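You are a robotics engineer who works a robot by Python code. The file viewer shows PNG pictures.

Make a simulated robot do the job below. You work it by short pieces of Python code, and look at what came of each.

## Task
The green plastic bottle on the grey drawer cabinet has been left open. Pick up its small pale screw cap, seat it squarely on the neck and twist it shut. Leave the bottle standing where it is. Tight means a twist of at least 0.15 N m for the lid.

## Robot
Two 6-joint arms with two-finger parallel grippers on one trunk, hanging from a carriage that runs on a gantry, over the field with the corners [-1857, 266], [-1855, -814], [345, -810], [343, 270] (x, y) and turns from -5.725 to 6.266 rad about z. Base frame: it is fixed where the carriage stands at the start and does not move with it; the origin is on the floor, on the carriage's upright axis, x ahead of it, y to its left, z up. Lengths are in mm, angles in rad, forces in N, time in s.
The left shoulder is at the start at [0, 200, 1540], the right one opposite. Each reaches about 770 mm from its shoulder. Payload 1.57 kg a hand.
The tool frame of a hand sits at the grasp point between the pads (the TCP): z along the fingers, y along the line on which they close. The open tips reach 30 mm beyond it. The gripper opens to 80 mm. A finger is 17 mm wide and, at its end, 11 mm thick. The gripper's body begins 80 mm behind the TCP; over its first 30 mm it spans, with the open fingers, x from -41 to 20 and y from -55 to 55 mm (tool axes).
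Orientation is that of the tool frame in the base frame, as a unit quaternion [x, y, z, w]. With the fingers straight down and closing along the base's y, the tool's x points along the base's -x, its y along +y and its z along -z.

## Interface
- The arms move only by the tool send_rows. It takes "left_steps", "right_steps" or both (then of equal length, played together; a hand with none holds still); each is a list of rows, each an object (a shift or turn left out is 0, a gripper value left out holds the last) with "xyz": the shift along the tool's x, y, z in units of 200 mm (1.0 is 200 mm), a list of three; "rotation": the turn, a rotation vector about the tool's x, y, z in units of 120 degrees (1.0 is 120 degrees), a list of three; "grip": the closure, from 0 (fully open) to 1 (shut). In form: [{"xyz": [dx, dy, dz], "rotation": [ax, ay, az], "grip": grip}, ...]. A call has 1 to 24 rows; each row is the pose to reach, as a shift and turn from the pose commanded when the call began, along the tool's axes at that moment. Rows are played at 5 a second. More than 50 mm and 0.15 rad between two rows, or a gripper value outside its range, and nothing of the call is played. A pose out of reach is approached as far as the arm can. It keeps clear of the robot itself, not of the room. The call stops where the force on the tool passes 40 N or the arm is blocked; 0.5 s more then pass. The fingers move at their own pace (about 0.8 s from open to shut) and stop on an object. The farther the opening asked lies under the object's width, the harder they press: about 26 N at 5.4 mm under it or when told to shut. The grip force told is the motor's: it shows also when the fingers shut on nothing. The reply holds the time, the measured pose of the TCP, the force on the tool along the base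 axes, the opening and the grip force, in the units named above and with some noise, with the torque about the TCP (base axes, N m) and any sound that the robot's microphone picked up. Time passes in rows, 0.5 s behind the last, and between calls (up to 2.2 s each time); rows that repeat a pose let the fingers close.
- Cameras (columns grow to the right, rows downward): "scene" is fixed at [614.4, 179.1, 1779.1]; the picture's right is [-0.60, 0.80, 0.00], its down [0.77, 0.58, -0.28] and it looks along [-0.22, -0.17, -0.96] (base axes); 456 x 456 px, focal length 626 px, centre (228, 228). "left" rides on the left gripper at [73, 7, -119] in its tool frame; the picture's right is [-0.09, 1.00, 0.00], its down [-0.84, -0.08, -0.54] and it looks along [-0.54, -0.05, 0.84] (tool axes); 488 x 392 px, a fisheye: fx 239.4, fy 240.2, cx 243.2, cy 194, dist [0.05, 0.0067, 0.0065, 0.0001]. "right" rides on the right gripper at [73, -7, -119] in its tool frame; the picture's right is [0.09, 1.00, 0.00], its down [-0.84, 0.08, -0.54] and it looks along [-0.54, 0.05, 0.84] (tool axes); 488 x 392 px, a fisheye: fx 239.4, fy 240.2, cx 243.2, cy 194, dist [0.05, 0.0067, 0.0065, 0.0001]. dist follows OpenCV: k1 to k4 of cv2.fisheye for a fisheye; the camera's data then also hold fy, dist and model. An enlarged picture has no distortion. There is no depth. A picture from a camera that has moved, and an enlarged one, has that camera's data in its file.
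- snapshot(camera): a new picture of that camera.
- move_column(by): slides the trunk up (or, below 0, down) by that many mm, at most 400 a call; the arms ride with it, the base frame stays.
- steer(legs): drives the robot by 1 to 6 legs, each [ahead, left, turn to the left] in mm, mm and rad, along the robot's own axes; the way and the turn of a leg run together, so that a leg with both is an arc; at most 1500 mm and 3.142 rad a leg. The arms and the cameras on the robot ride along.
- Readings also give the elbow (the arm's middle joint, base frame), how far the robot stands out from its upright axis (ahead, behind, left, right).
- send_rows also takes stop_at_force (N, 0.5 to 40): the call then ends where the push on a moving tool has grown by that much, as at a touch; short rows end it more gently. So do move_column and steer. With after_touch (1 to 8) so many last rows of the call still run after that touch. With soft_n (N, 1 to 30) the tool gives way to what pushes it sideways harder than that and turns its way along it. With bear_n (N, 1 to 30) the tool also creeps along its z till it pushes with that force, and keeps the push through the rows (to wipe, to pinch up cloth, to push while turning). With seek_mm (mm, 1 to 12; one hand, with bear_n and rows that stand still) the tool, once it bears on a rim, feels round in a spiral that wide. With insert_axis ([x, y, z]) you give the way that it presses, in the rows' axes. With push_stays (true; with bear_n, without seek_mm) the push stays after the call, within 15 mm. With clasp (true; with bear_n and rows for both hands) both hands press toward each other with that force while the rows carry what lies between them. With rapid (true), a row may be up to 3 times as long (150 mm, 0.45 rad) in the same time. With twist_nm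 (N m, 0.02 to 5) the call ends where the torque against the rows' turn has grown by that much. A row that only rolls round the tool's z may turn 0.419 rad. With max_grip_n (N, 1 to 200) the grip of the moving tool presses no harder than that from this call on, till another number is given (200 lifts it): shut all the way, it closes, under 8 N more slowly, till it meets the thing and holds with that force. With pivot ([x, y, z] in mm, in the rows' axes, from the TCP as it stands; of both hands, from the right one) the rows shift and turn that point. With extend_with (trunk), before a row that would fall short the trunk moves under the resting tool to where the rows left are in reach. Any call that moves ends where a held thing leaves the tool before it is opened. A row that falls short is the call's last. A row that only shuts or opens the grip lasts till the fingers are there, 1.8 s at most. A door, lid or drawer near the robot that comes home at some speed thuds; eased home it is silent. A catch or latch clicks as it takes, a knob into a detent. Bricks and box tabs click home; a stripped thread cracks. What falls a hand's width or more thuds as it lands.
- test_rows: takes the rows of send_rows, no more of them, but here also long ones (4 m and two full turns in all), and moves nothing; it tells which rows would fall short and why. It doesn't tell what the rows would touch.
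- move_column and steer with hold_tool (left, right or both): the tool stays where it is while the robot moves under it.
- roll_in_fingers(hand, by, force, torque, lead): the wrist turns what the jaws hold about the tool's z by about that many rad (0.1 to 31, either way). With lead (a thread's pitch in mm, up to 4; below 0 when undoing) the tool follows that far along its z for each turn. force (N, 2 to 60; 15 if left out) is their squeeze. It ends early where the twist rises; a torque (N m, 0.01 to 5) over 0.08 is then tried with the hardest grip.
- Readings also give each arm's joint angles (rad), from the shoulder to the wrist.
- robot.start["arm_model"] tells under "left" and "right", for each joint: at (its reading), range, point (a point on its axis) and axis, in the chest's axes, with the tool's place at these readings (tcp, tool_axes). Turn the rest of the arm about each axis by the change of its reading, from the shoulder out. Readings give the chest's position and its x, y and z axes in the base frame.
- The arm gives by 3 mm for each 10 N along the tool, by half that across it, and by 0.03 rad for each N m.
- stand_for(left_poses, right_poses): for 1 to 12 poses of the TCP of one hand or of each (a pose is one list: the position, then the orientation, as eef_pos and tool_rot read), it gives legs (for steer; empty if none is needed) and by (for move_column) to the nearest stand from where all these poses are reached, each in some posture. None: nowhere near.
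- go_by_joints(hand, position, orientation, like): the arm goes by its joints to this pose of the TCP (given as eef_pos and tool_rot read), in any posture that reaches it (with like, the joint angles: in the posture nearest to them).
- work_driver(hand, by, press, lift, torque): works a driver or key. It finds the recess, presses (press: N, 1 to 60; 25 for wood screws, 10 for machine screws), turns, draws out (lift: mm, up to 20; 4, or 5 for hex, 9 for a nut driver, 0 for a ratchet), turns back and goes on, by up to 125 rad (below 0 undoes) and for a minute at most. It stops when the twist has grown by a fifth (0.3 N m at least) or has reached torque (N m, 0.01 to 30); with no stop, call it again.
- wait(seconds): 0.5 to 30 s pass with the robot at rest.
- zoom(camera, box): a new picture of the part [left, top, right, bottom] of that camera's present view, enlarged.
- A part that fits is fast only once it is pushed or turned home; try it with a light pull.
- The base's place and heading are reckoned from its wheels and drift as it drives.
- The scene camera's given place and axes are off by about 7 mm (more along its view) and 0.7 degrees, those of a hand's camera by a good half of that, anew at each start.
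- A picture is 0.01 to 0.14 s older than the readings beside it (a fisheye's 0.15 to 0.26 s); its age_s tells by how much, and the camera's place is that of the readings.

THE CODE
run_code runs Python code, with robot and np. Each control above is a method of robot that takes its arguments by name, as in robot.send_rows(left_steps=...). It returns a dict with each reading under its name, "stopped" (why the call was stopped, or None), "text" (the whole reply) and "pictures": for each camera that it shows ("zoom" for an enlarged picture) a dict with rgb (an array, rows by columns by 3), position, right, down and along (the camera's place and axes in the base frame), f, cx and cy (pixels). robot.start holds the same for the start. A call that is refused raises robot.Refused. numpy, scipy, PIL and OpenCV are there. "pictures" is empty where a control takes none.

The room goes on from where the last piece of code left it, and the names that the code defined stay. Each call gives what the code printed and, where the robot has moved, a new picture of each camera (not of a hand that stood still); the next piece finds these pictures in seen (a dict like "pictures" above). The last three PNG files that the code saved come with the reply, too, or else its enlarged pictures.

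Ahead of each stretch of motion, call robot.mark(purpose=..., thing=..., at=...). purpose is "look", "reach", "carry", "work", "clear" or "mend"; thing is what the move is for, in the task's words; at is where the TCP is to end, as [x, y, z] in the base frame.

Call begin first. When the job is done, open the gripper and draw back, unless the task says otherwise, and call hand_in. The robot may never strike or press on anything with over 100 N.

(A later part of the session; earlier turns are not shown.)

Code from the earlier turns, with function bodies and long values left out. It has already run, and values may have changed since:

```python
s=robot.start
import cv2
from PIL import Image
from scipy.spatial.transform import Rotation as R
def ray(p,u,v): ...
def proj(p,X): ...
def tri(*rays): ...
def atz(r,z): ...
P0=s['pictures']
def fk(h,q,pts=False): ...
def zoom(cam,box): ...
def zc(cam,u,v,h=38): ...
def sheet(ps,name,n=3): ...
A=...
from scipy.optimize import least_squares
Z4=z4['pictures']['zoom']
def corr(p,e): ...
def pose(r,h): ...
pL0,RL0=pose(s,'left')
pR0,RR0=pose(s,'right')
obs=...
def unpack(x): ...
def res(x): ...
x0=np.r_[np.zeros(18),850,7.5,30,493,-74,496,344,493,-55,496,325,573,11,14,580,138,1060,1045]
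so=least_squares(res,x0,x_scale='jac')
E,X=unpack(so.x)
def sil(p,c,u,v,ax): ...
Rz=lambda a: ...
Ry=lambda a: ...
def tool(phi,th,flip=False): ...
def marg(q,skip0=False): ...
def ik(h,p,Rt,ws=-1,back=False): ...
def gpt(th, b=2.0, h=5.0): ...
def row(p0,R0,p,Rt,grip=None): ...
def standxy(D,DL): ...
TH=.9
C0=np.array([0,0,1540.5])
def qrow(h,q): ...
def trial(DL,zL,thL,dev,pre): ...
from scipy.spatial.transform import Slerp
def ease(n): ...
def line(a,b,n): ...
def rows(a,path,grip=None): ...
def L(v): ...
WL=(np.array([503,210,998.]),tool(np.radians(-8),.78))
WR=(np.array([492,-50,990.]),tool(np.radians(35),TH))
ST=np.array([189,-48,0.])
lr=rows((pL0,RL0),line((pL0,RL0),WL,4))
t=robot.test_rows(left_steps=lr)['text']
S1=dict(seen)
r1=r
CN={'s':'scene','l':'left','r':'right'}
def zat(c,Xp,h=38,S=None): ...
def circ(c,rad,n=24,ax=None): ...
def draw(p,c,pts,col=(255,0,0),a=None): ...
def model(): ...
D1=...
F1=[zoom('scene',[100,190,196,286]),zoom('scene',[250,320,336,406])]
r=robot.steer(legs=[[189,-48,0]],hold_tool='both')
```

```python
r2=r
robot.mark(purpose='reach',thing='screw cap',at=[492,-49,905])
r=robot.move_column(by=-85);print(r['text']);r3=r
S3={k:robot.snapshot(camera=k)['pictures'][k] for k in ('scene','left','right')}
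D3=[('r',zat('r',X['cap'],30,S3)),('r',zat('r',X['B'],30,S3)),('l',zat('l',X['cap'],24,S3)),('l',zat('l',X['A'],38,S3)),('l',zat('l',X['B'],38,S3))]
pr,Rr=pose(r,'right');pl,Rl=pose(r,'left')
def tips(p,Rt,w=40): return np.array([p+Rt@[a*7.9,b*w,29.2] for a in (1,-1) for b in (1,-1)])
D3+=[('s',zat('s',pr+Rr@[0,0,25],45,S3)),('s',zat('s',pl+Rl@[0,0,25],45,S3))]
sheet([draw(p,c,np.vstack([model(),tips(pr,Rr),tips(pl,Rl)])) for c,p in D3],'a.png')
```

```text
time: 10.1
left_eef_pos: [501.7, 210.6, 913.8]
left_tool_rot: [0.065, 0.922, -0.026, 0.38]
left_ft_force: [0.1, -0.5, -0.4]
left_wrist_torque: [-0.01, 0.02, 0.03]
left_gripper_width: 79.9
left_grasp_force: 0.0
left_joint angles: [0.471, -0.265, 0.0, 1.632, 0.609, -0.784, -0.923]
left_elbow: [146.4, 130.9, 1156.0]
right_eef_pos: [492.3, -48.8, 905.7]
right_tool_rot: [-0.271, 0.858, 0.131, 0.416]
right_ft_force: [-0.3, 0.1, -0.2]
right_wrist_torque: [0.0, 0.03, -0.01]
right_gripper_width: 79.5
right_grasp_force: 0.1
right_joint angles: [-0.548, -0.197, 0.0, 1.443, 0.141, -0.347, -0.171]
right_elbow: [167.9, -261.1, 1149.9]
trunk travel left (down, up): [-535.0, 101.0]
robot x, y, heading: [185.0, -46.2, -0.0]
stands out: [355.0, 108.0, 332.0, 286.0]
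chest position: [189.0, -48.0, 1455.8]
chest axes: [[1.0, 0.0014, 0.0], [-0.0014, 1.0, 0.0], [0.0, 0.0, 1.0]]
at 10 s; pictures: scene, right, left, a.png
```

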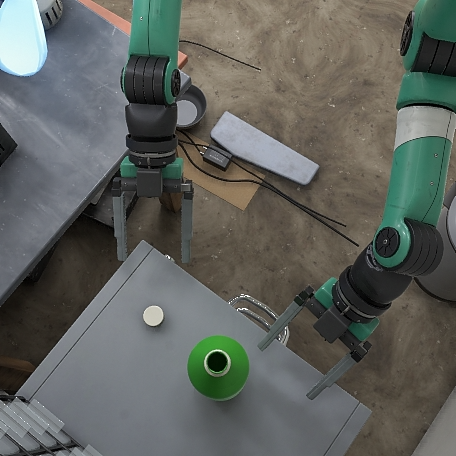

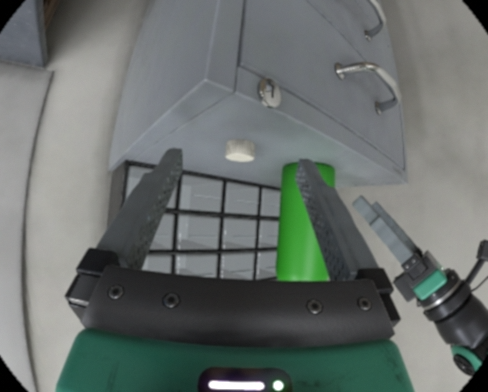

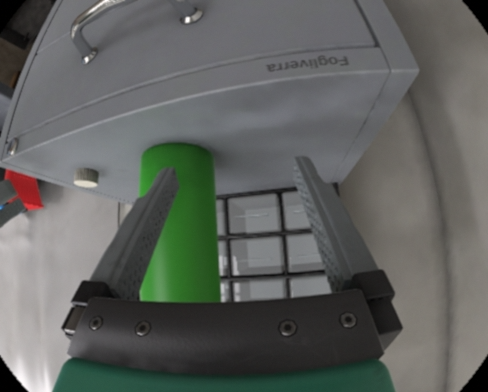

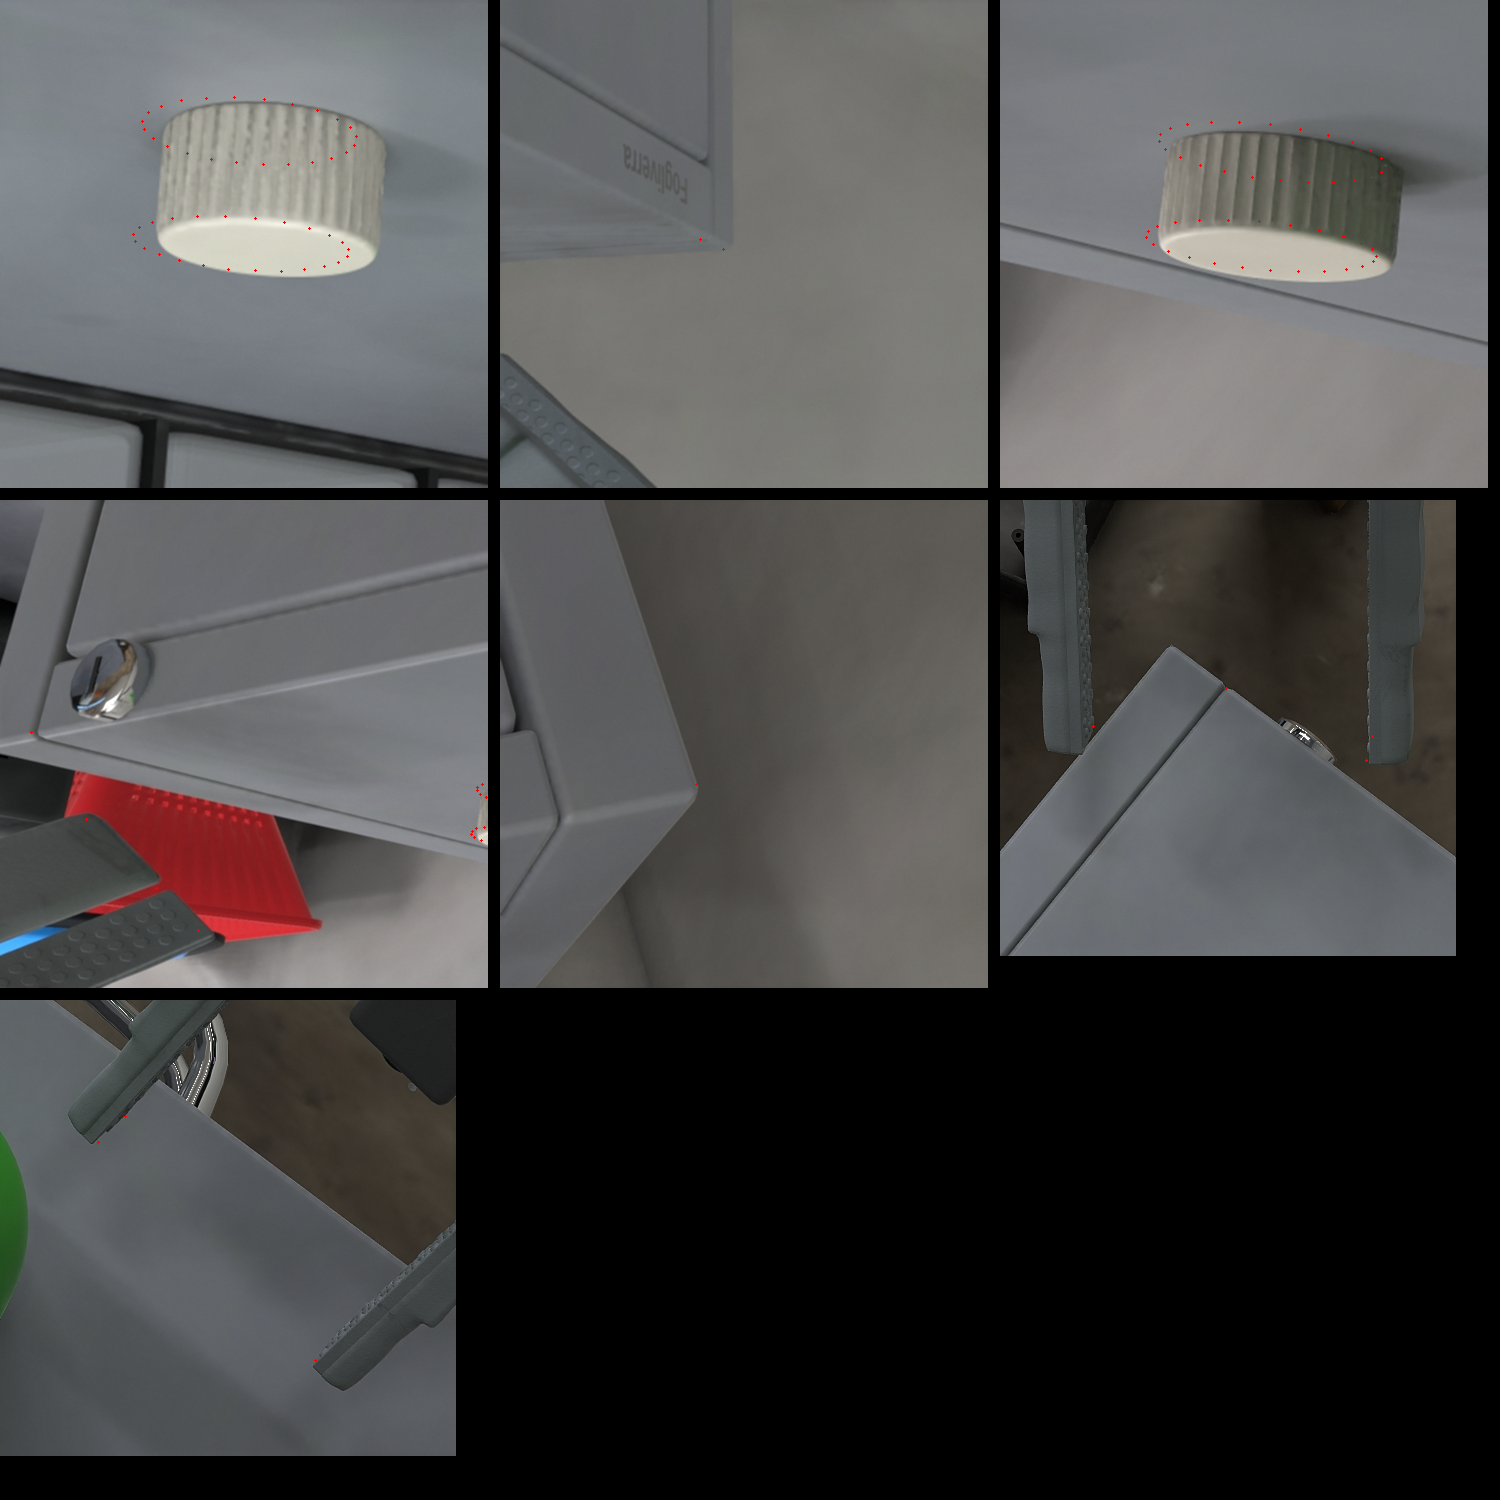

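```python
VR={0:s,1:r1,3:r3}
OB=[(0,)+o for o in obs]
OB+=[(1,'r',D1[0][1],'cap',257.5,279),(1,'r',D1[1][1],'ring',252,148),(1,'r',D1[1][1],'neck',247.5,247),(1,'r',D1[2][1],'A2',254,36),(1,'r',D1[6][1],'B',218,268),
(1,'l',D1[3][1],'cap',268.5,264.5),(1,'l',D1[4][1],'ring',262,233),(1,'l',D1[4][1],'neck',264,369),(1,'l',D1[5][1],'A',131,254),(1,'l',D1[5][1],'A2',178,240),
(1,'s',F1[0],'R--',72,266),(1,'s',F1[0],'R-+',364,276),(1,'s',F1[1],'L--',80,132),(1,'s',F1[1],'L-+',335,389),
(3,'r',D3[0][1],'cap',267,247.5),(3,'r',D3[1][1],'B',234,248),(3,'l',D3[2][1],'cap',276,254),(3,'l',D3[3][1],'A2',39,236),(3,'l',D3[4][1],'B',199,296),(3,'l',D3[4][1],'B2',59,321),
(3,'l',D3[3][1],'R++',168,390),(3,'l',D3[3][1],'R-+',216,436),
(3,'s',D3[5][1],'R--',84,254),(3,'s',D3[5][1],'R-+',369,263),(3,'s',D3[6][1],'L--',93,144),(3,'s',D3[6][1],'L-+',313,365)]
for c,pts in (('l',[(287,969),(428,984),(862,983),(1044,958)]),('r',[(347,876),(513,901),(944,919),(1094,912)])):
    for i,(u,v) in enumerate(pts): OB.append((0,c,P0[CN[c]],c.upper()+'s%d'%i,u/3,v/3))
def solve():
    vs=sorted(VR);n0=len(x0)
    def un(x):
        E,X=unpack(x);sc=x[n0:n0+4];dr=np.r_[x[n0+4:n0+6],0]
        PE={(v,h):x[n0+6+12*i+6*j:n0+12+12*i+6*j] for i,v in enumerate(vs) for j,h in enumerate('lr')}
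        return E,X,sc,dr,PE
    PO={(v,h):pose(VR[v],CN[h]) for v in vs for h in 'lr'}
    pre=[]
    for v,c,p,n,u,w in OB:
        M=np.stack([p['right'],p['down'],p['along']],1);pre.append((M,np.linalg.solve(M,ray(p,u,w)[1])))
    def f(x):
        E,X,sc,dr,PE=un(x);r=[];w_,tz=x[19:21]
        RE={c:R.from_rotvec(E[c][3:]).as_matrix() for c in E};RP={k:R.from_rotvec(e[3:]).as_matrix() for k,e in PE.items()}
        def tr(v,h,P): return PO[v,h][0]+RP[v,h]@(P-PO[v,h][0])+PE[v,h][:3]+(dr if v>1 else 0)
        for (v,c,p,n,u,w),(M,dc) in zip(OB,pre):
            o=p['position']+M@E[c][:3];d=M@RE[c]@dc
            if c!='s': o=tr(v,c,o);d=RP[v,c]@d
            if n[0] in 'LR':
                h=n[0].lower()
                t=[sc[0],[-sc[1],-sc[2],sc[2],sc[1]][int(n[2])],sc[3]] if n[1]=='s' else [w_*(1 if n[1]=='+' else -1),VR[v][CN[h]+'_gripper_width']/2*(1 if n[2]=='+' else -1),tz]
                P=tr(v,h,PO[v,h][0]+PO[v,h][1]@t)
            else:P=np.array(X[n])
            r+=list(np.cross(P-o,d)/(8 if n=='Af' else .5 if n[0] in 'AB' else .3))
        r+=list(E['s'][:3]/[5,5,9])+list(E['s'][3:]/.009)
        for c in 'lr': r+=list(E[c][:3]/3)+list(E[c][3:]/.007)
        r+=[(x[19]-7.5)/1,(x[20]-30)/.7,(x[31]-14)/3]+list(dr[:2]/3)
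        for e in PE.values(): r+=list(e[:3]/1.)+list(e[3:]/.004)
        return np.array(r)
    xi=np.r_[so.x[:n0],20,43,25,-85,0,0,np.zeros(12*len(vs))]
    o=least_squares(f,xi,x_scale='jac',max_nfev=15)
    return o,un(o.x)
o,(E,X,sc,dr,PE)=solve()
print(o.cost,E,sc,dr,o.x[18:21]);print({k:np.round(v,1) for k,v in X.items() if k[0] not in 'LR'})
for k,e in PE.items():print(k,e)
print([(b[0],b[1],b[3],round(float(np.linalg.norm(o.fun[3*i:3*i+3])),1)) for i,b in enumerate(OB) if np.linalg.norm(o.fun[3*i:3*i+3])>1.5])
```

```text
567.7461530449009 {'s': array([ 0.314,  4.489, 24.631,  0.007, -0.006, -0.012]), 'l': array([ 8.184, -6.738,  4.541, -0.01 , -0.006, -0.003]), 'r': array([ 2.885,  2.667,  2.28 ,  0.012,  0.002, -0.001])} [ 15.812  35.47   19.443 -85.079] [0.662 1.032 0.   ] [847.586   7.572  30.672]
{'A': array([493.4, -77.1, 847.6]), 'B': array([492.4, 334.9, 847.6]), 'A2': array([492.8, -54.9, 847.6]), 'B2': array([492.1, 313.9, 847.6]), 'Af': array([493.4, -77.1,   0. ]), 'cap': array([571.5,  11.9, 865.4]), 'neck': array([ 578.4,  135.3, 1063.8]), 'ring': array([ 578.4,  135.3, 1047.3])}
(0, 'l') [-0.659 -1.569 -1.557  0.001  0.003  0.005]
(0, 'r') [ 1.123  2.017 -0.012  0.001 -0.01  -0.004]
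(1, 'l') [-0.908 -2.58  -2.646  0.002  0.003  0.007]
(1, 'r') [ 0.307  1.954 -0.052  0.004  0.004 -0.004]
(3, 'l') [-2.437 -2.696 -3.89   0.002 -0.034 -0.013]
(3, 'r') [ 2.511  2.811  8.504 -0.01   0.03  -0.008]
[(0, 's', 'A', 2.0), (0, 's', 'B', 3.0), (0, 's', 'A2', 3.7), (0, 'l', 'A2', 1.8), (0, 'r', 'B', 2.2), (0, 's', 'cap', 7.2), (0, 's', 'ring', 2.2), (0, 'l', 'L+-', 1.9), (0, 'l', 'L--', 1.6), (0, 'l', 'L++', 3.0), (0, 'l', 'L-+', 1.8), (0, 'r', 'R+-', 5.4), (0, 'r', 'R--', 3.3), (0, 'r', 'R++', 4.7), (0, 'r', 'R-+', 1.9), (0, 's', 'L--', 2.3), (1, 'r', 'ring', 1.6), (1, 'r', 'A2', 2.7), (1, 'l', 'ring', 1.7), (1, 's', 'R--', 3.0), (1, 's', 'R-+', 1.6), (1, 's', 'L--', 2.9), (3, 'r', 'cap', 8.4), (3, 'r', 'B', 2.3), (3, 'l', 'cap', 8.5), (3, 'l', 'A2', 8.5), (3, 'l', 'B', 1.6), (3, 'l', 'R++', 11.6), (3, 'l', 'R-+', 6.1), (3, 's', 'R--', 5.1), (3, 's', 'R-+', 7.8), (3, 's', 'L--', 5.1), (0, 'l', 'Ls0', 3.0), (0, 'l', 'Ls1', 2.0), (0, 'l', 'Ls3', 2.3), (0, 'r', 'Rs0', 2.6), (0, 'r', 'Rs2', 1.6), (0, 'r', 'Rs3', 2.4)]
at 10 s; pictures: none, as the robot has not moved
```

```python
OB=[(b[:3]+({'R++':'R+-','R-+':'R--'}[b[3]],)+b[4:]) if (b[0]==3 and b[1]=='l' and b[3][0]=='R') else b for b in OB]
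def rep():
    print(o.cost,E,sc,dr,o.x[18:21]);print({k:np.round(v,1) for k,v in X.items() if k[0] not in 'LR'})
    for k,e in PE.items():print(k,e)
    print([(b[0],b[1],b[3],round(float(np.linalg.norm(o.fun[3*i:3*i+3])),1)) for i,b in enumerate(OB) if np.linalg.norm(o.fun[3*i:3*i+3])>1.5])
o,(E,X,sc,dr,PE)=solve();rep()
```

```text
90.6590310681362 {'s': array([ 3.144,  4.009, 20.636,  0.007, -0.009, -0.007]), 'l': array([ 7.029, -4.545,  5.812,  0.002, -0.   , -0.004]), 'r': array([ 3.627,  1.387,  2.794, -0.003, -0.003,  0.002])} [ 18.529  33.239  18.219 -86.456] [ 0.393 -0.35   0.   ] [849.783   7.989  30.052]
{'A': array([493.9, -76.9, 849.8]), 'B': array([493.2, 335.1, 849.8]), 'A2': array([494. , -55.1, 849.8]), 'B2': array([493.1, 314. , 849.8]), 'Af': array([493.9, -76.9,   0. ]), 'cap': array([572.9,  11.8, 865.8]), 'neck': array([ 578.8,  135.9, 1065.3]), 'ring': array([ 578.8,  135.9, 1048.8])}
(0, 'l') [-0.223 -1.14   0.096 -0.002 -0.001 -0.001]
(0, 'r') [ 0.469  2.062 -0.095  0.006 -0.002  0.002]
(1, 'l') [-0.28  -2.221 -0.132  0.003  0.002  0.002]
(1, 'r') [-0.002  1.187 -0.929 -0.002  0.005  0.001]
(3, 'l') [-0.113 -1.306 -0.391 -0.004 -0.001 -0.006]
(3, 'r') [ 0.157  1.267  1.729  0.001 -0.003 -0.   ]
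[(0, 's', 'B', 2.0), (0, 's', 'A2', 1.7), (0, 'r', 'B', 1.6), (0, 's', 'cap', 3.9), (0, 's', 'ring', 1.5), (0, 'r', 'R+-', 2.3), (0, 'r', 'R--', 2.6), (0, 's', 'L--', 2.1), (0, 's', 'L-+', 1.6), (0, 'r', 'L++', 1.6), (1, 'r', 'A2', 2.2), (1, 'r', 'B', 1.7), (1, 's', 'R--', 1.8), (1, 's', 'R-+', 2.1), (1, 's', 'L--', 2.3), (3, 'r', 'cap', 3.1), (3, 'l', 'R+-', 2.2), (3, 'l', 'R--', 3.1), (3, 's', 'R-+', 2.3), (3, 's', 'L--', 2.1)]
at 10 s; pictures: none, as the robot has not moved
```

```python
ZT=X['A'][2]
G=gpt(TH,2.,5.);print(G)
RP=tool(np.radians(38),TH)
capc=np.array([*X['cap'][:2],ZT+8])-PE[3,'r'][:3]-dr
pg=capc-RP@G
pre=pg+Rz(np.radians(38))@[-16,0,9]
print(pg,pre,ik('right',pg-np.array(r['chest position']),RP))
cur=pose(r,'right')
rr=rows(cur,line(cur,(pre,RP),5),grip=1-50/80)
print(robot.test_rows(right_steps=rr)['text'])
robot.mark(purpose='reach',thing='screw cap',at=L(pg))
r=robot.send_rows(right_steps=rr);print(r['text']);r4=r
def snaps(): return {k:robot.snapshot(camera=k)['pictures'][k] for k in ('scene','left','right')}
S4=snaps()
D4=[('r',zat('r',X['cap'],55,S4)),('l',zat('l',np.array(X['cap'])+[-12,0,0],36,S4)),('s',zat('s',X['cap'],38,S4))]
pr,Rr=pose(r,'right')
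def tips(p,Rt,w=40): return np.array([p+Rt@[a*8,b*w,30] for a in (1,-1) for b in (1,-1)])
sheet([draw(p,c,np.vstack([model(),tips(pr,Rr,r['right_gripper_width']/2)])) for c,p in D4],'a.png')
```

```text
[ 5.327  0.    24.825]
[559.658   0.981 875.658] [547.05   -8.87  884.658] [-0.544  0.172  0.     0.87   0.575 -0.173 -0.643]
every row is in reach
time: 11.9
left_eef_pos: [502.1, 210.9, 913.0]
left_tool_rot: [0.065, 0.922, -0.026, 0.38]
left_ft_force: [-0.2, 0.4, 1.1]
left_wrist_torque: [0.01, 0.01, 0.0]
left_gripper_width: 79.9
left_grasp_force: 0.1
left_joint angles: [0.471, -0.264, 0.0, 1.628, 0.611, -0.78, -0.925]
left_elbow: [146.0, 131.2, 1155.6]
right_eef_pos: [546.1, -9.4, 882.0]
right_tool_rot: [-0.294, 0.851, 0.142, 0.412]
right_ft_force: [-0.2, 0.6, 0.2]
right_wrist_torque: [0.01, 0.01, 0.03]
right_gripper_width: 50.1
right_grasp_force: 0.1
right_joint angles: [-0.534, 0.08, 0.0, 1.033, 0.438, -0.239, -0.508]
right_elbow: [239.9, -218.3, 1157.2]
right joints allow a turn about the tool's z of: [3.491, -2.443]
trunk travel left (down, up): [-535.0, 101.0]
robot x, y, heading: [185.0, -46.2, -0.0]
stands out: [402.0, 108.0, 332.0, 286.0]
chest position: [189.0, -48.0, 1455.7]
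chest axes: [[1.0, 0.0014, 0.0], [-0.0014, 1.0, 0.0], [0.0, 0.0, 1.0]]
at 12 s; pictures: scene, right, a.png
```

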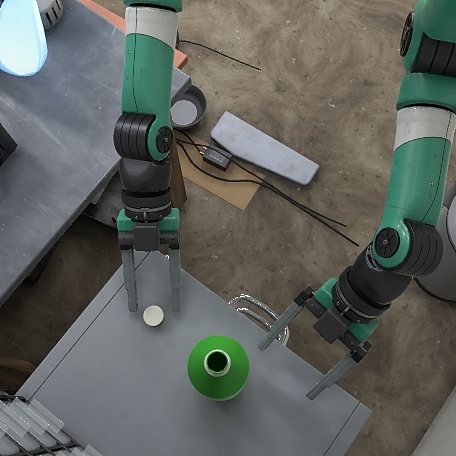

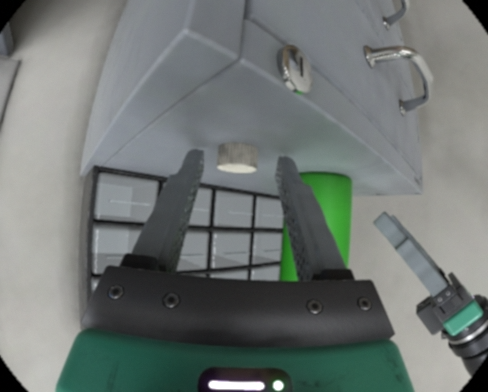

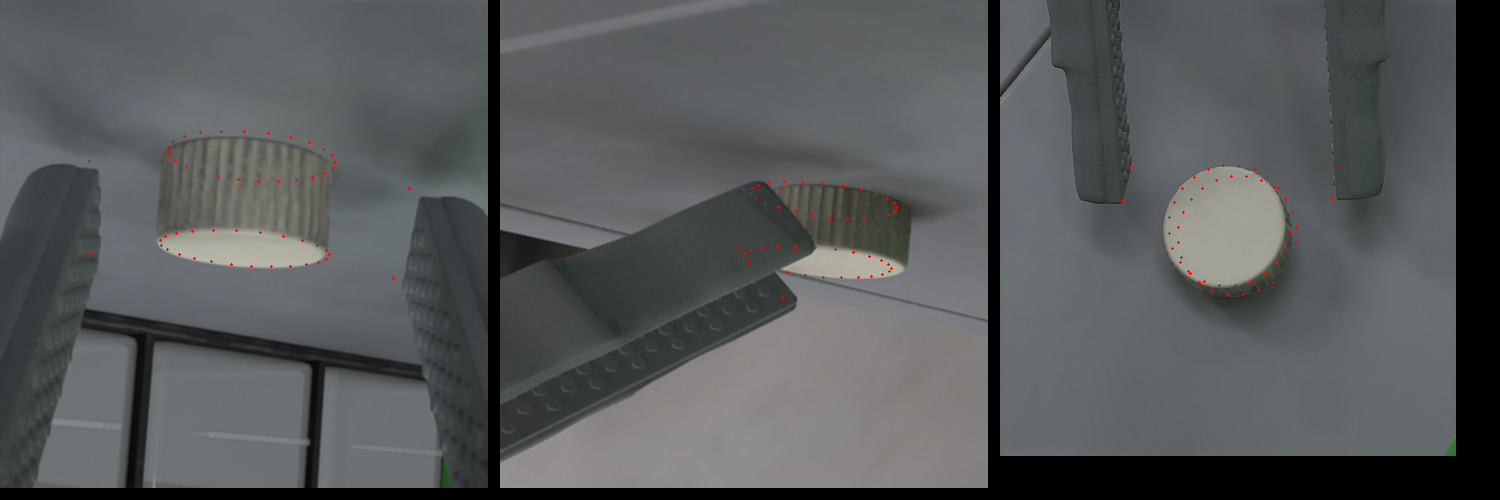

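```python
sn=[robot.snapshot(camera='right') for i in range(5)]
print(sn[0]['text'],sn[0].keys())
for a in sn: print(a['pictures']['right']['position'],a['pictures']['right']['along'])
def campose(h,p):
    p0=P0[h];t0,T0=pose(s,h)
    M0=np.stack([p0['right'],p0['down'],p0['along']],1);M=np.stack([p['right'],p['down'],p['along']],1)
    Rt=R.from_matrix(M@M0.T@T0).as_matrix();return p['position']-Rt@T0.T@(p0['position']-t0),Rt
print(campose('right',S4['right'])[0],campose('right',D4[0][1])[0],campose('right',seen['right'])[0],pose(r,'right')[0], r['pictures'].keys())
print(RR0.T@(P0['right']['position']-pR0),RL0.T@(P0['left']['position']-pL0))
for rr_,SS in ((s,P0),(r1,S1),(r3,S3),(r4,S4)):
    for h in ('left','right'):
        print(h,pose(rr_,h)[0],campose(h,SS[h])[0],fk(h,rr_[h+'_joint angles'])[0]+rr_['chest position'])
```

```text
taken dict_keys(['stopped', 'text', 'taken', 'pictures'])
[ 440.8 -100.   899.6] [ 0.752  0.651 -0.1  ]
[ 440.8 -100.   899.6] [ 0.752  0.651 -0.1  ]
[ 440.8 -100.   899.6] [ 0.752  0.651 -0.1  ]
[ 440.8 -100.   899.6] [ 0.752  0.651 -0.1  ]
[ 440.8 -100.   899.6] [ 0.752  0.651 -0.1  ]
[545.191  -7.346 883.077] [545.191  -7.346 883.077] [545.191  -7.346 883.077] [546.1  -9.4 882. ] dict_keys([])
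[  73.71    -8.9   -119.343] [  73.692    5.7   -119.908]
left [519.3 199.7 999.1] [519.3 199.7 999.1] [ 519.44   200.    1000.624]
right [ 435.2 -138.5 1000.2] [ 435.2 -138.5 1000.2] [ 435.642 -138.686 1000.767]
left [503.1 210.8 998.8] [503.628 209.747 998.577] [503.175 210.323 999.883]
right [492.6 -49.9 989.7] [490.158 -47.153 990.696] [492.374 -48.736 991.45 ]
left [501.7 210.6 913.8] [504.041 211.871 915.161] [502.959 209.481 914.554]
right [492.3 -48.8 905.7] [490.01  -46.058 905.587] [492.274 -49.8   906.288]
left [502.1 210.9 913. ] [504.175 211.299 913.63 ] [503.217 209.731 913.908]
right [546.1  -9.4 882. ] [545.191  -7.346 883.077] [546.168 -10.05  882.768]
at 12 s; pictures: none, as the robot has not moved
```

```python
def campose(h,p):
    p0=P0[h];t0,T0=pose(s,h)
    M0=np.stack([p0['right'],p0['down'],p0['along']],1);M=np.stack([p['right'],p['down'],p['along']],1)
    Rt=R.from_matrix(M@M0.T@T0).as_matrix();return p['position']-Rt@[73,7 if h=='left' else -7,-119],Rt
def vrec(rr_,SS):
    d={}
    for h in ('left','right'):
        p,Rt=campose(h,SS[h]);d[h+'_eef_pos']=p;d[h+'_tool_rot']=R.from_matrix(Rt).as_quat();d[h+'_gripper_width']=rr_[h+'_gripper_width']
    return d
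VR={0:vrec(s,P0),1:vrec(r1,S1),3:vrec(r3,S3),4:vrec(r4,S4)}
OB+=[(4,'r',D4[0][1],'cap',243,248.5),(4,'r',D4[0][1],'R+-',99,168),(4,'r',D4[0][1],'R--',100,261),(4,'r',D4[0][1],'R++',419,197),(4,'r',D4[0][1],'R-+',403,287),
(4,'s',D4[2][1],'R--',120,203),(4,'s',D4[2][1],'R-+',337,200),(4,'l',D4[1][1],'cap',327,263),(4,'l',D4[1][1],'R--',293,302)]
o,(E,X,sc,dr,PE)=solve();rep()
def truepose(v,h):
    p,Rt=pose(VR[v],CN[h]);return p+PE[v,h][:3]+(dr if v>1 else 0),R.from_rotvec(PE[v,h][3:]).as_matrix()@Rt
pt,Rt_=truepose(4,'r');capc=np.array([*X['cap'][:2],X['A'][2]+8])
print(pt,Rt_.T@(capc-pt),'shift',capc-Rt_@G-pt,Rz(-np.radians(38))@(capc-Rt_@G-pt))
```

```text
50.8333109342191 {'s': array([ 3.108,  3.401, 22.309,  0.008, -0.009, -0.004]), 'l': array([ 5.374, -4.586,  4.985,  0.002,  0.001, -0.004]), 'r': array([ 1.588,  0.554,  2.171, -0.004,  0.001,  0.002])} [ 19.464  32.683  17.915 -86.712] [-0.454 -1.254  0.   ] [849.605   8.039  30.104]
{'A': array([492.6, -78.1, 849.6]), 'B': array([492.4, 334.1, 849.6]), 'A2': array([493.1, -56.8, 849.6]), 'B2': array([492.5, 312.9, 849.6]), 'Af': array([492.6, -78.1,   0. ]), 'cap': array([572.3,   9.9, 865.5]), 'neck': array([ 578.3,  134.7, 1065.4]), 'ring': array([ 578.3,  134.7, 1048.8])}
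(0, 'l') [ 0.072 -0.893 -0.148 -0.003  0.001 -0.003]
(0, 'r') [ 0.16   2.063 -0.286  0.003 -0.001 -0.001]
(1, 'l') [-0.238 -1.289 -0.442  0.     0.001 -0.002]
(1, 'r') [ 0.087  0.126 -1.444  0.001  0.003  0.004]
(3, 'l') [-0.55  -1.78   0.281  0.    -0.002 -0.001]
(3, 'r') [ 1.114  0.846  2.013  0.001 -0.001  0.001]
(4, 'l') [-0.245 -0.223 -0.04   0.     0.    -0.001]
(4, 'r') [-0.369  1.018  0.358 -0.    -0.     0.   ]
[(0, 's', 'L--', 1.8), (0, 's', 'L-+', 1.5), (0, 'r', 'L++', 1.6), (3, 'l', 'R+-', 1.7), (3, 'l', 'R--', 2.8), (4, 's', 'R--', 2.3), (4, 's', 'R-+', 1.9)]
[544.976  -9.517 883.097] [-0.837 -1.467 42.059] shift [14.575  9.493 -5.884] [17.329 -1.493 -5.884]
at 12 s; pictures: none, as the robot has not moved
```

```python
cur=pose(r,'right');sh=capc-Rt_@G-pt
rr=rows(cur,line(cur,(cur[0]+sh,cur[1]),3))
rr+=[dict(rr[-1]),dict(rr[-1],grip=1.0)]
robot.mark(purpose='reach',thing='screw cap',at=L(cur[0]+sh))
r=robot.send_rows(right_steps=rr);print(r['text']);r5=r
S5=snaps()
D5=[('r',zat('r',X['cap'],45,S5)),('l',zat('l',np.array(X['cap']),30,S5)),('s',zat('s',X['cap'],38,S5))]
pr,Rr=campose('right',S5['right']);print(pr)
sheet([draw(p,c,np.vstack([model(),tips(pr,Rr,r['right_gripper_width']/2)])) for c,p in D5],'a.png')
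```

```text
time: 13.7
left_eef_pos: [502.2, 210.9, 913.0]
left_tool_rot: [0.065, 0.922, -0.026, 0.38]
left_ft_force: [0.6, -0.2, -0.3]
left_mean force: [-0.23, 0.25, 0.16]
left_wrist_torque: [0.01, 0.0, 0.0]
left_gripper_width: 79.9
left_grasp_force: 0.1
left_joint angles: [0.471, -0.264, 0.0, 1.628, 0.611, -0.78, -0.925]
left_elbow: [146.0, 131.2, 1155.6]
right_eef_pos: [561.4, 0.3, 877.1]
right_tool_rot: [-0.293, 0.851, 0.142, 0.411]
right_ft_force: [-0.9, 0.9, 0.5]
right_mean force: [0.12, 0.0, -0.24]
right_wrist_torque: [0.05, 0.01, -0.01]
right_gripper_width: 28.5
right_grasp_force: 26.3
right_joint angles: [-0.534, 0.169, 0.0, 0.885, 0.571, -0.187, -0.644]
right_elbow: [262.6, -204.8, 1162.8]
right joints allow a turn about the tool's z of: [3.665, -2.443]
trunk travel left (down, up): [-535.0, 101.0]
robot x, y, heading: [185.0, -46.2, -0.0]
stands out: [411.0, 108.0, 332.0, 286.0]
chest position: [189.0, -48.0, 1455.7]
chest axes: [[1.0, 0.0014, 0.0], [-0.0014, 1.0, 0.0], [0.0, 0.0, 1.0]]
[560.685  -0.46  878.068]
at 14 s; pictures: scene, right, a.png
```

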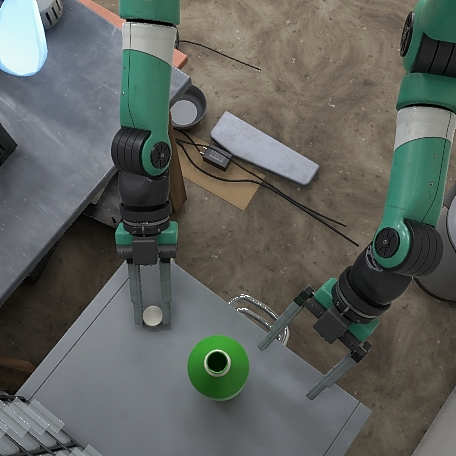

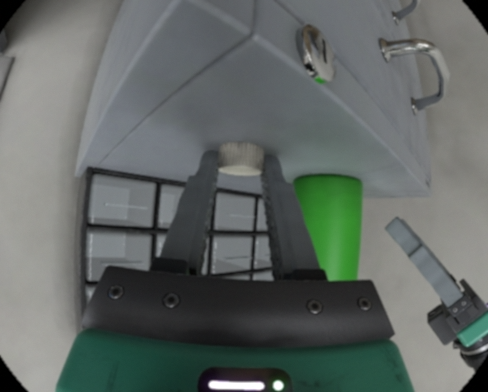

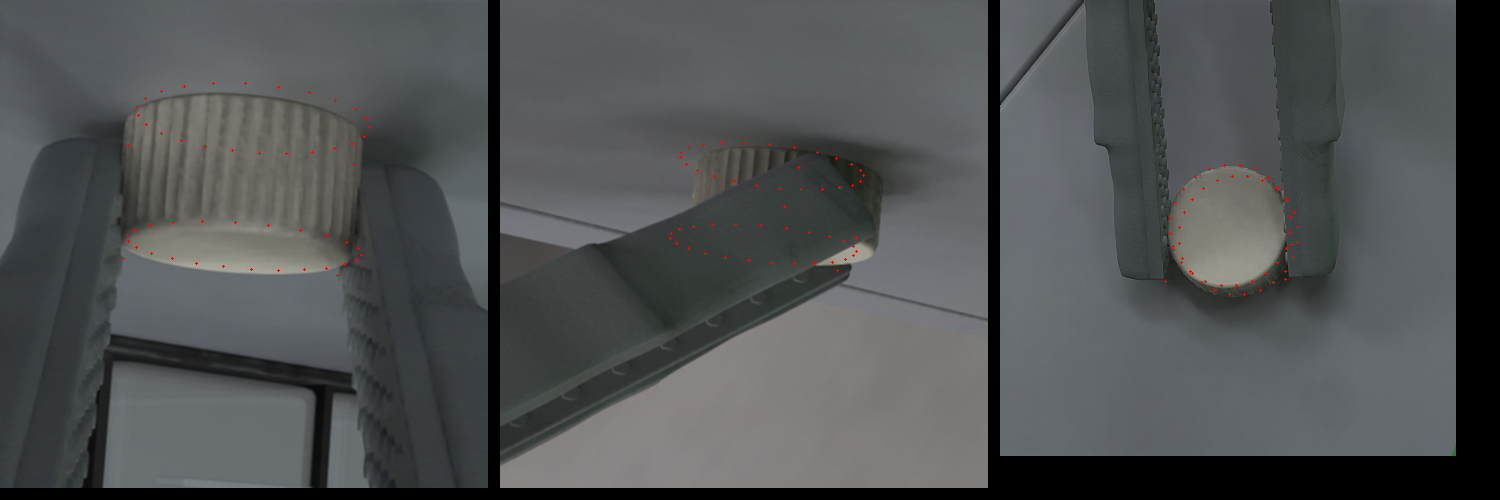

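```python
robot.mark(purpose='carry',thing='screw cap',at=[576,120,1095])
r=robot.move_column(by=100);print(r['text']);r6=r
CH=np.array(r['chest position']);BX=np.array(X['neck'][:2])+[.5,.5]
for z in (1062,1072,1081):
    print(z)
    for az in (0,4,8,12,74,78,82,86):
        Rt=tool(np.radians(az),TH);print('  ',az,ik('right',np.r_[BX,z]-Rt@G-CH,Rt))
for az in (-42,-38,-34):
  for back in (0,20,40):
    Rt=tool(np.radians(az),.75);p=np.r_[BX,940]-Rt@[0,0,14]-Rz(np.radians(az))@[back,0,0];print(az,back,p,ik('left',p-CH,Rt))
```

```text
time: 15.6
left_eef_pos: [503.0, 209.7, 1013.7]
left_tool_rot: [0.065, 0.922, -0.026, 0.38]
left_ft_force: [-0.4, -0.3, 0.0]
left_wrist_torque: [0.04, 0.02, 0.03]
left_gripper_width: 79.9
left_grasp_force: 0.1
left_joint angles: [0.471, -0.264, 0.0, 1.625, 0.613, -0.778, -0.927]
left_elbow: [144.8, 132.9, 1253.9]
right_eef_pos: [562.4, 0.4, 976.8]
right_tool_rot: [-0.293, 0.851, 0.141, 0.411]
right_ft_force: [-0.4, -0.5, -0.3]
right_wrist_torque: [-0.01, -0.02, 0.01]
right_gripper_width: 28.5
right_grasp_force: 25.8
right_joint angles: [-0.534, 0.168, 0.0, 0.887, 0.565, -0.188, -0.639]
right_elbow: [262.3, -202.2, 1265.2]
trunk travel left (down, up): [-635.0, 1.0]
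robot x, y, heading: [185.0, -46.2, -0.0]
stands out: [411.0, 107.0, 332.0, 286.0]
chest position: [189.1, -48.3, 1556.5]
chest axes: [[1.0, 0.0014, 0.0], [-0.0014, 1.0, 0.0], [0.0, 0.0, 1.0]]
1062
   0 None
   4 [-1.08   0.661  0.     0.539 -0.997 -0.91   1.54 ]
   8 [-1.061  0.572  0.     0.712 -0.933 -0.889  1.39 ]
   12 [-1.04   0.509  0.     0.828 -0.875 -0.853  1.265]
   74 [-0.532  0.47   0.     0.897  0.829 -0.821 -1.173]
   78 [-0.509  0.523  0.     0.803  0.889 -0.863 -1.294]
   82 [-0.488  0.59   0.     0.678  0.947 -0.897 -1.423]
   86 [-0.47   0.691  0.     0.476  1.019 -0.909 -1.588]
1072
   0 [-1.095  0.731  0.     0.443 -1.013 -0.963  1.62 ]
   4 [-1.08   0.618  0.     0.671 -0.943 -0.96   1.449]
   8 [-1.061  0.546  0.     0.806 -0.891 -0.931  1.322]
   12 [-1.04   0.49   0.     0.907 -0.837 -0.892  1.206]
   74 [-0.532  0.454  0.     0.97   0.792 -0.859 -1.118]
   78 [-0.509  0.503  0.     0.885  0.851 -0.902 -1.234]
   82 [-0.488  0.562  0.     0.777  0.904 -0.939 -1.352]
   86 [-0.47   0.639  0.     0.63   0.957 -0.965 -1.483]
1081
   0 [-1.095  0.678  0.     0.594 -0.959 -1.017  1.522]
   4 [-1.08   0.593  0.     0.76  -0.909 -0.999  1.387]
   8 [-1.061  0.529  0.     0.878 -0.861 -0.966  1.271]
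   12 [-1.04   0.477  0.     0.97  -0.809 -0.926  1.16 ]
   74 [-0.532  0.443  0.     1.028  0.765 -0.893 -1.075]
   78 [-0.509  0.489  0.     0.95   0.822 -0.936 -1.187]
   82 [-0.488  0.543  0.     0.852  0.873 -0.975 -1.298]
   86 [-0.47   0.611  0.     0.726  0.92  -1.005 -1.417]
-42 0 [571.666 141.625 950.244] [ 0.333  0.241  0.     0.758  0.939 -0.832 -1.668]
-42 20 [556.804 155.007 950.244] [ 0.397  0.196  0.     0.827  0.916 -0.89  -1.685]
-42 40 [541.941 168.39  950.244] [ 0.465  0.16   0.     0.879  0.899 -0.946 -1.714]
-38 0 [571.238 141.115 950.244] [ 0.312  0.193  0.     0.831  0.924 -0.785 -1.576]
-38 20 [555.478 153.428 950.244] [ 0.375  0.146  0.     0.9    0.907 -0.841 -1.598]
-38 40 [539.718 165.741 950.244] [ 0.442  0.106  0.     0.955  0.894 -0.897 -1.63 ]
-34 0 [570.847 140.576 950.244] [ 0.287  0.153  0.     0.89   0.904 -0.732 -1.482]
-34 20 [554.266 151.76  950.244] [ 0.348  0.102  0.     0.96   0.893 -0.786 -1.508]
-34 40 [537.685 162.943 950.244] [ 0.414  0.058  0.     1.018  0.886 -0.84  -1.544]
at 16 s; pictures: scene, right, left
```

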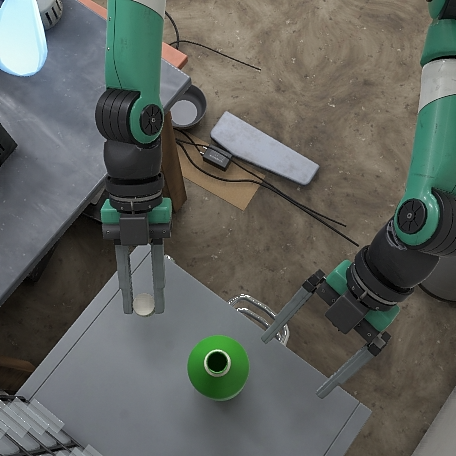

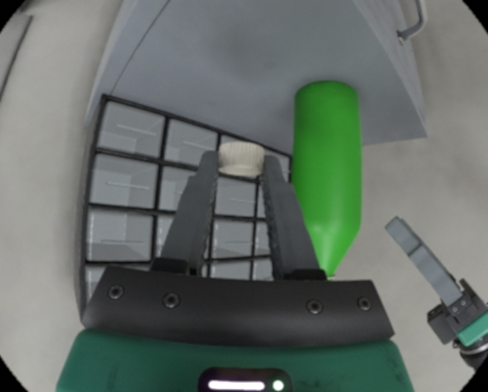

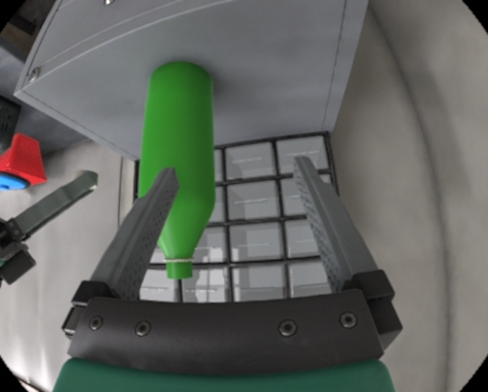

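```python
AZL=np.radians(-40);RLg=tool(AZL,.75);pLg=np.r_[BX,940]-RLg@[0,0,14]
curL=pose(r,'left');curR=pose(r,'right')
n=8
pathL=line(curL,(pLg-Rz(AZL)@[40,0,0],RLg),n)
Rw=tool(np.radians(68),TH);pw=np.r_[BX+[-4,-38],1080]-Rw@G
pathR=line(curR,(pw,Rw),n)
pathR=[(p+[0,0,22*4*u*(1-u)],Rt) for (p,Rt),u in zip(pathR,ease(n))]
for (p,Rt),(p2,R2) in zip(pathR,pathL):
    print(p+Rt@G,ik('right',p-CH,Rt)[3:6],ik('left',p2-CH,R2)[3:6],np.linalg.norm(tips(p2,R2)[:,:2]-BX,axis=1).min())
lr=rows(curL,pathL);rr=rows(curR,pathR)
t=robot.test_rows(left_steps=lr,right_steps=rr)['text'];print(t)
if 'every row' in t:
    robot.mark(purpose='carry',thing='screw cap',at=L(np.r_[BX,1062]-tool(np.radians(77),TH)@G))
    r=robot.send_rows(left_steps=lr,right_steps=rr);print(r['text']);r7=r
    S7=snaps()
    pr,Rr=campose('right',S7['right']);pl,Rl=campose('left',S7['left']);print(pr,pl)
    D7=[('r',zat('r',np.array(X['neck'])+[0,-10,0],50,S7)),('l',zoom('left',[140,70,340,270])),('s',zat('s',np.array(X['neck'])+[0,-18,0],38,S7)),('s',zat('s',[560,150,930],52,S7))]
    sheet([draw(p,c,np.vstack([model(),tips(pr,Rr,r['right_gripper_width']/2),tips(pl,Rl)])) for c,p in D7],'a.png',2)
```

```text
[575.204  17.737 974.273] [ 0.993  0.507 -0.285] [ 1.582  0.651 -0.795] 59.95014978576326
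[575.279  28.24  996.378] [ 1.125  0.494 -0.416] [ 1.519  0.697 -0.82 ] 56.09232491052118
[ 575.309   40.751 1019.549] [ 1.229  0.512 -0.548] [ 1.438  0.743 -0.848] 52.284928983020144
[ 575.273   54.214 1040.593] [ 1.294  0.545 -0.667] [ 1.341  0.785 -0.876] 49.20370080618187
[ 575.174   67.593 1057.448] [ 1.321  0.584 -0.765] [ 1.233  0.822 -0.899] 47.20715324947018
[ 575.033   79.877 1069.298] [ 1.315  0.625 -0.838] [ 1.119  0.852 -0.915] 46.27543632192886
[ 574.881   90.081 1076.455] [ 1.288  0.661 -0.887] [ 1.008  0.877 -0.922] 46.099144931094685
[ 574.758   97.239 1080.   ] [ 1.258  0.688 -0.915] [ 0.919  0.897 -0.923] 46.261323997655964
every row is in reach
time: 17.8
left_eef_pos: [540.3, 169.0, 950.1]
left_tool_rot: [0.316, 0.874, -0.123, 0.347]
left_ft_force: [0.6, -0.8, 0.3]
left_wrist_torque: [-0.02, -0.01, -0.01]
left_gripper_width: 79.9
left_grasp_force: 0.0
left_joint angles: [0.459, 0.126, 0.0, 0.93, 0.901, -0.929, -1.676]
left_elbow: [250.4, 181.8, 1262.1]
right_eef_pos: [567.7, 81.8, 1100.3]
right_tool_rot: [-0.503, 0.747, 0.242, 0.361]
right_ft_force: [0.5, -0.9, 0.2]
right_wrist_torque: [0.01, 0.01, 0.01]
right_gripper_width: 28.5
right_grasp_force: 26.5
right_joint angles: [-0.489, 0.29, 0.0, 1.276, 0.679, -0.92, -0.934]
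right_elbow: [294.4, -191.2, 1277.2]
left joints allow a turn about the tool's z of: [1.222, -4.538]
right joints allow a turn about the tool's z of: [3.84, -1.92]
trunk travel left (down, up): [-635.0, 1.0]
robot x, y, heading: [185.0, -46.2, -0.0]
stands out: [413.0, 94.0, 371.0, 285.0]
chest position: [189.1, -48.3, 1556.6]
chest axes: [[1.0, 0.0014, 0.0], [-0.0014, 1.0, 0.0], [0.0, 0.0, 1.0]]
[ 566.175   82.565 1100.832] [538.742 168.677 950.975]
at 18 s; pictures: scene, right, left, a.png
```

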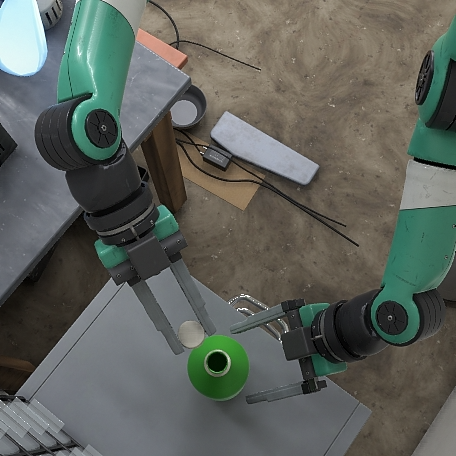

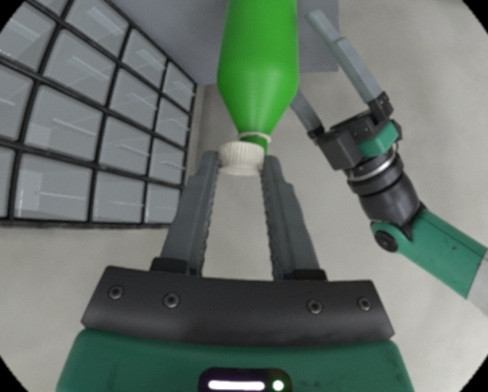

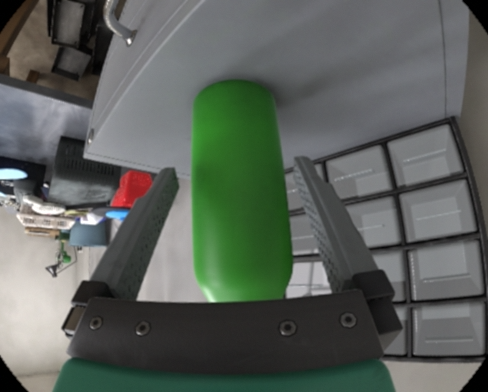

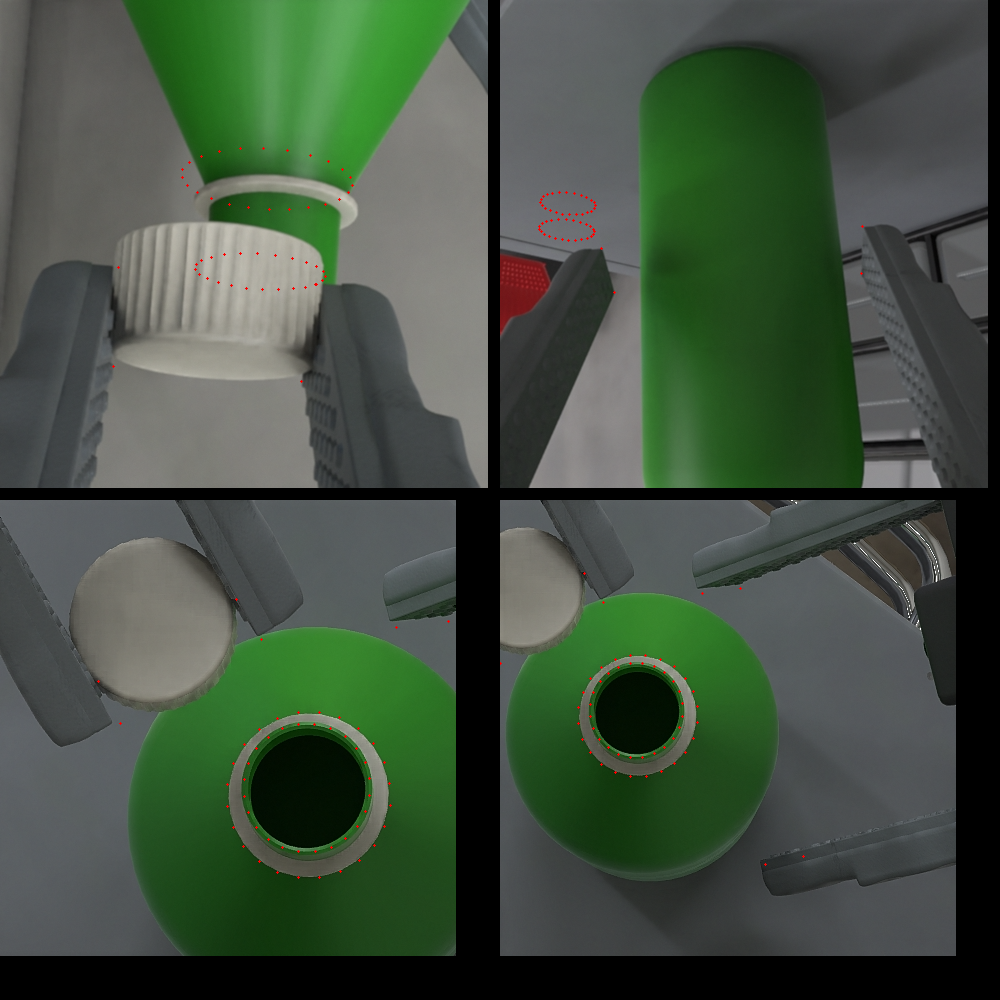

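```python
VR[7]=vrec(r7,S7)
OB+=[(7,'r',D7[0][1],'ring',275.5,204),(7,'s',D7[2][1],'R--',110,223),(7,'s',D7[2][1],'R-+',259,136),(7,'s',D7[3][1],'L--',198,87),(7,'s',D7[3][1],'L-+',261,360),(7,'l',S7['left'],'A',83.5,157)]
o,(E,X,sc,dr,PE)=solve();rep()
def edges(p,vs):
    a=p['rgb'].astype(int);m=(a[...,1]-np.maximum(a[...,0],a[...,2]))>18;out=[]
    for v in vs:
        i=np.where(m[v])[0];out+=[(i.min(),v+.5),(i.max()+1,v+.5)]
    return out
p=corr(D7[1][1],E['l']);ed=edges(p,range(130,430,30))
def fb(x):
    rs=[]
    for u,v in ed:
        o_,d=ray(p,u,v);nn=np.array([-d[1],d[0]])/np.hypot(d[0],d[1]);rs.append(abs((x-o_[:2])@nn)-37.5)
    return rs
b=least_squares(fb,BX);print(b.x,np.std(b.fun),'bottle in left heading frame',Rz(-AZL)[:2,:2]@(b.x-pl[:2]))
pt,Rt_=truepose(7,'l');print('BA',Rz(-AZL)[:2,:2]@(np.array(X['neck'][:2])-pt[:2]))
p=corr(D7[0][1],E['r'])
def bysize(p,a,b,dia):
    o_,d1=ray(p,*a);_,d2=ray(p,*b);d=(d1+d2)/np.linalg.norm(d1+d2);return o_+d*dia/2/np.sin(np.arccos(d1@d2)/2)
ps=corr(Z4,E['s']);dring=np.linalg.norm(atz(ray(ps,144.5,199),X['ring'][2])-atz(ray(ps,304.5,199),X['ring'][2]));dneck=np.linalg.norm(atz(ray(ps,160,191),X['neck'][2])-atz(ray(ps,287,191),X['neck'][2]))
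ps=corr(A[4],E['s']);dcap=np.linalg.norm(atz(ray(ps,169.5,226),X['cap'][2])-atz(ray(ps,292.5,226),X['cap'][2]))
print(dring,dneck,dcap)
print('ring',bysize(p,(194,196),(358,212),dring),'cap top',bysize(p,(112,347),(318,368),dcap),'cap bottom',bysize(p,(115,245),(324,267),dcap),'cap mid planned',pr+Rr@G)
```

```text
68.13111844244293 {'s': array([ 2.789,  3.062, 22.572,  0.007, -0.008, -0.004]), 'l': array([ 5.216, -4.647,  4.863,  0.002,  0.002, -0.004]), 'r': array([ 1.641,  0.496,  2.041, -0.004,  0.001,  0.001])} [ 19.913  32.471  17.798 -86.991] [-0.307 -1.437  0.   ] [849.917   8.052  30.069]
{'A': array([492.6, -78. , 849.9]), 'B': array([492.3, 334.1, 849.9]), 'A2': array([493.2, -56.7, 849.9]), 'B2': array([492.5, 312.9, 849.9]), 'Af': array([492.6, -78. ,   0. ]), 'cap': array([572.4,   9.9, 865.9]), 'neck': array([ 578. ,  134.7, 1065.8]), 'ring': array([ 578. ,  134.7, 1049.3])}
(0, 'l') [ 0.016 -0.955  0.172 -0.003  0.001 -0.003]
(0, 'r') [ 0.156  2.175 -0.022  0.004 -0.001 -0.002]
(1, 'l') [-0.247 -1.368 -0.107  0.001  0.001 -0.003]
(1, 'r') [ 0.143  0.194 -1.194  0.002  0.003  0.004]
(3, 'l') [-0.689 -1.665  0.539  0.    -0.002 -0.001]
(3, 'r') [ 1.047  1.116  2.28   0.001 -0.001  0.001]
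(4, 'l') [-0.262 -0.271  0.062 -0.     0.    -0.001]
(4, 'r') [-0.471  1.298  0.673 -0.    -0.001  0.001]
(7, 'l') [-0.281 -0.464  0.434 -0.001 -0.001  0.002]
(7, 'r') [ 0.622 -0.174 -2.546 -0.004 -0.002 -0.003]
[(0, 's', 'L--', 1.6), (0, 'r', 'L++', 1.6), (3, 'l', 'R+-', 1.6), (3, 'l', 'R--', 2.8), (4, 's', 'R--', 2.2), (4, 's', 'R-+', 1.9), (7, 'r', 'ring', 1.8), (7, 's', 'R--', 2.1), (7, 's', 'R-+', 3.5)]
[579.819 134.172] 0.19330919241338032 bottle in left heading frame [53.646 -0.029]
BA [51.155  1.094]
29.519704334183608 22.897269013308925 29.231748946787228
ring [ 577.342  137.857 1051.917] cap top [ 572.382   98.86  1088.029] cap bottom [ 571.533   95.345 1074.336] cap mid planned [ 572.331   97.485 1081.232]
at 18 s; pictures: none, as the robot has not moved
```

```python
print(ed)
p=corr(D7[1][1],E['l'])
print(proj(p,tips(pl,Rl)))
print(proj(p,[pl+Rl@[8,0,30],np.r_[b.x,900],np.r_[b.x,915],np.r_[b.x,930]]))
a=draw(D7[1][1],'l',np.vstack([circ([*b.x,z],37.5,60) for z in (852,890,915,950)]+[tips(pl,Rl)]))
Image.fromarray(a).resize((976,976),Image.LANCZOS).save('a.png')
```

```text
[(np.int64(139), 130.5), (np.int64(325), 130.5), (np.int64(139), 160.5), (np.int64(330), 160.5), (np.int64(139), 190.5), (np.int64(333), 190.5), (np.int64(139), 220.5), (np.int64(336), 220.5), (np.int64(140), 250.5), (np.int64(340), 250.5), (np.int64(140), 280.5), (np.int64(343), 280.5), (np.int64(140), 310.5), (np.int64(347), 310.5), (np.int64(140), 340.5), (np.int64(350), 340.5), (np.int64(141), 370.5), (np.int64(354), 370.5), (np.int64(141), 400.5), (np.int64(357), 400.5)]
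[[362.82  226.686]
 [101.839 248.495]
 [361.482 273.087]
 [114.083 292.709]]
[[230.747 237.723]
 [237.859 218.202]
 [240.008 254.48 ]
 [242.238 292.139]]
at 18 s; pictures: a.png
```

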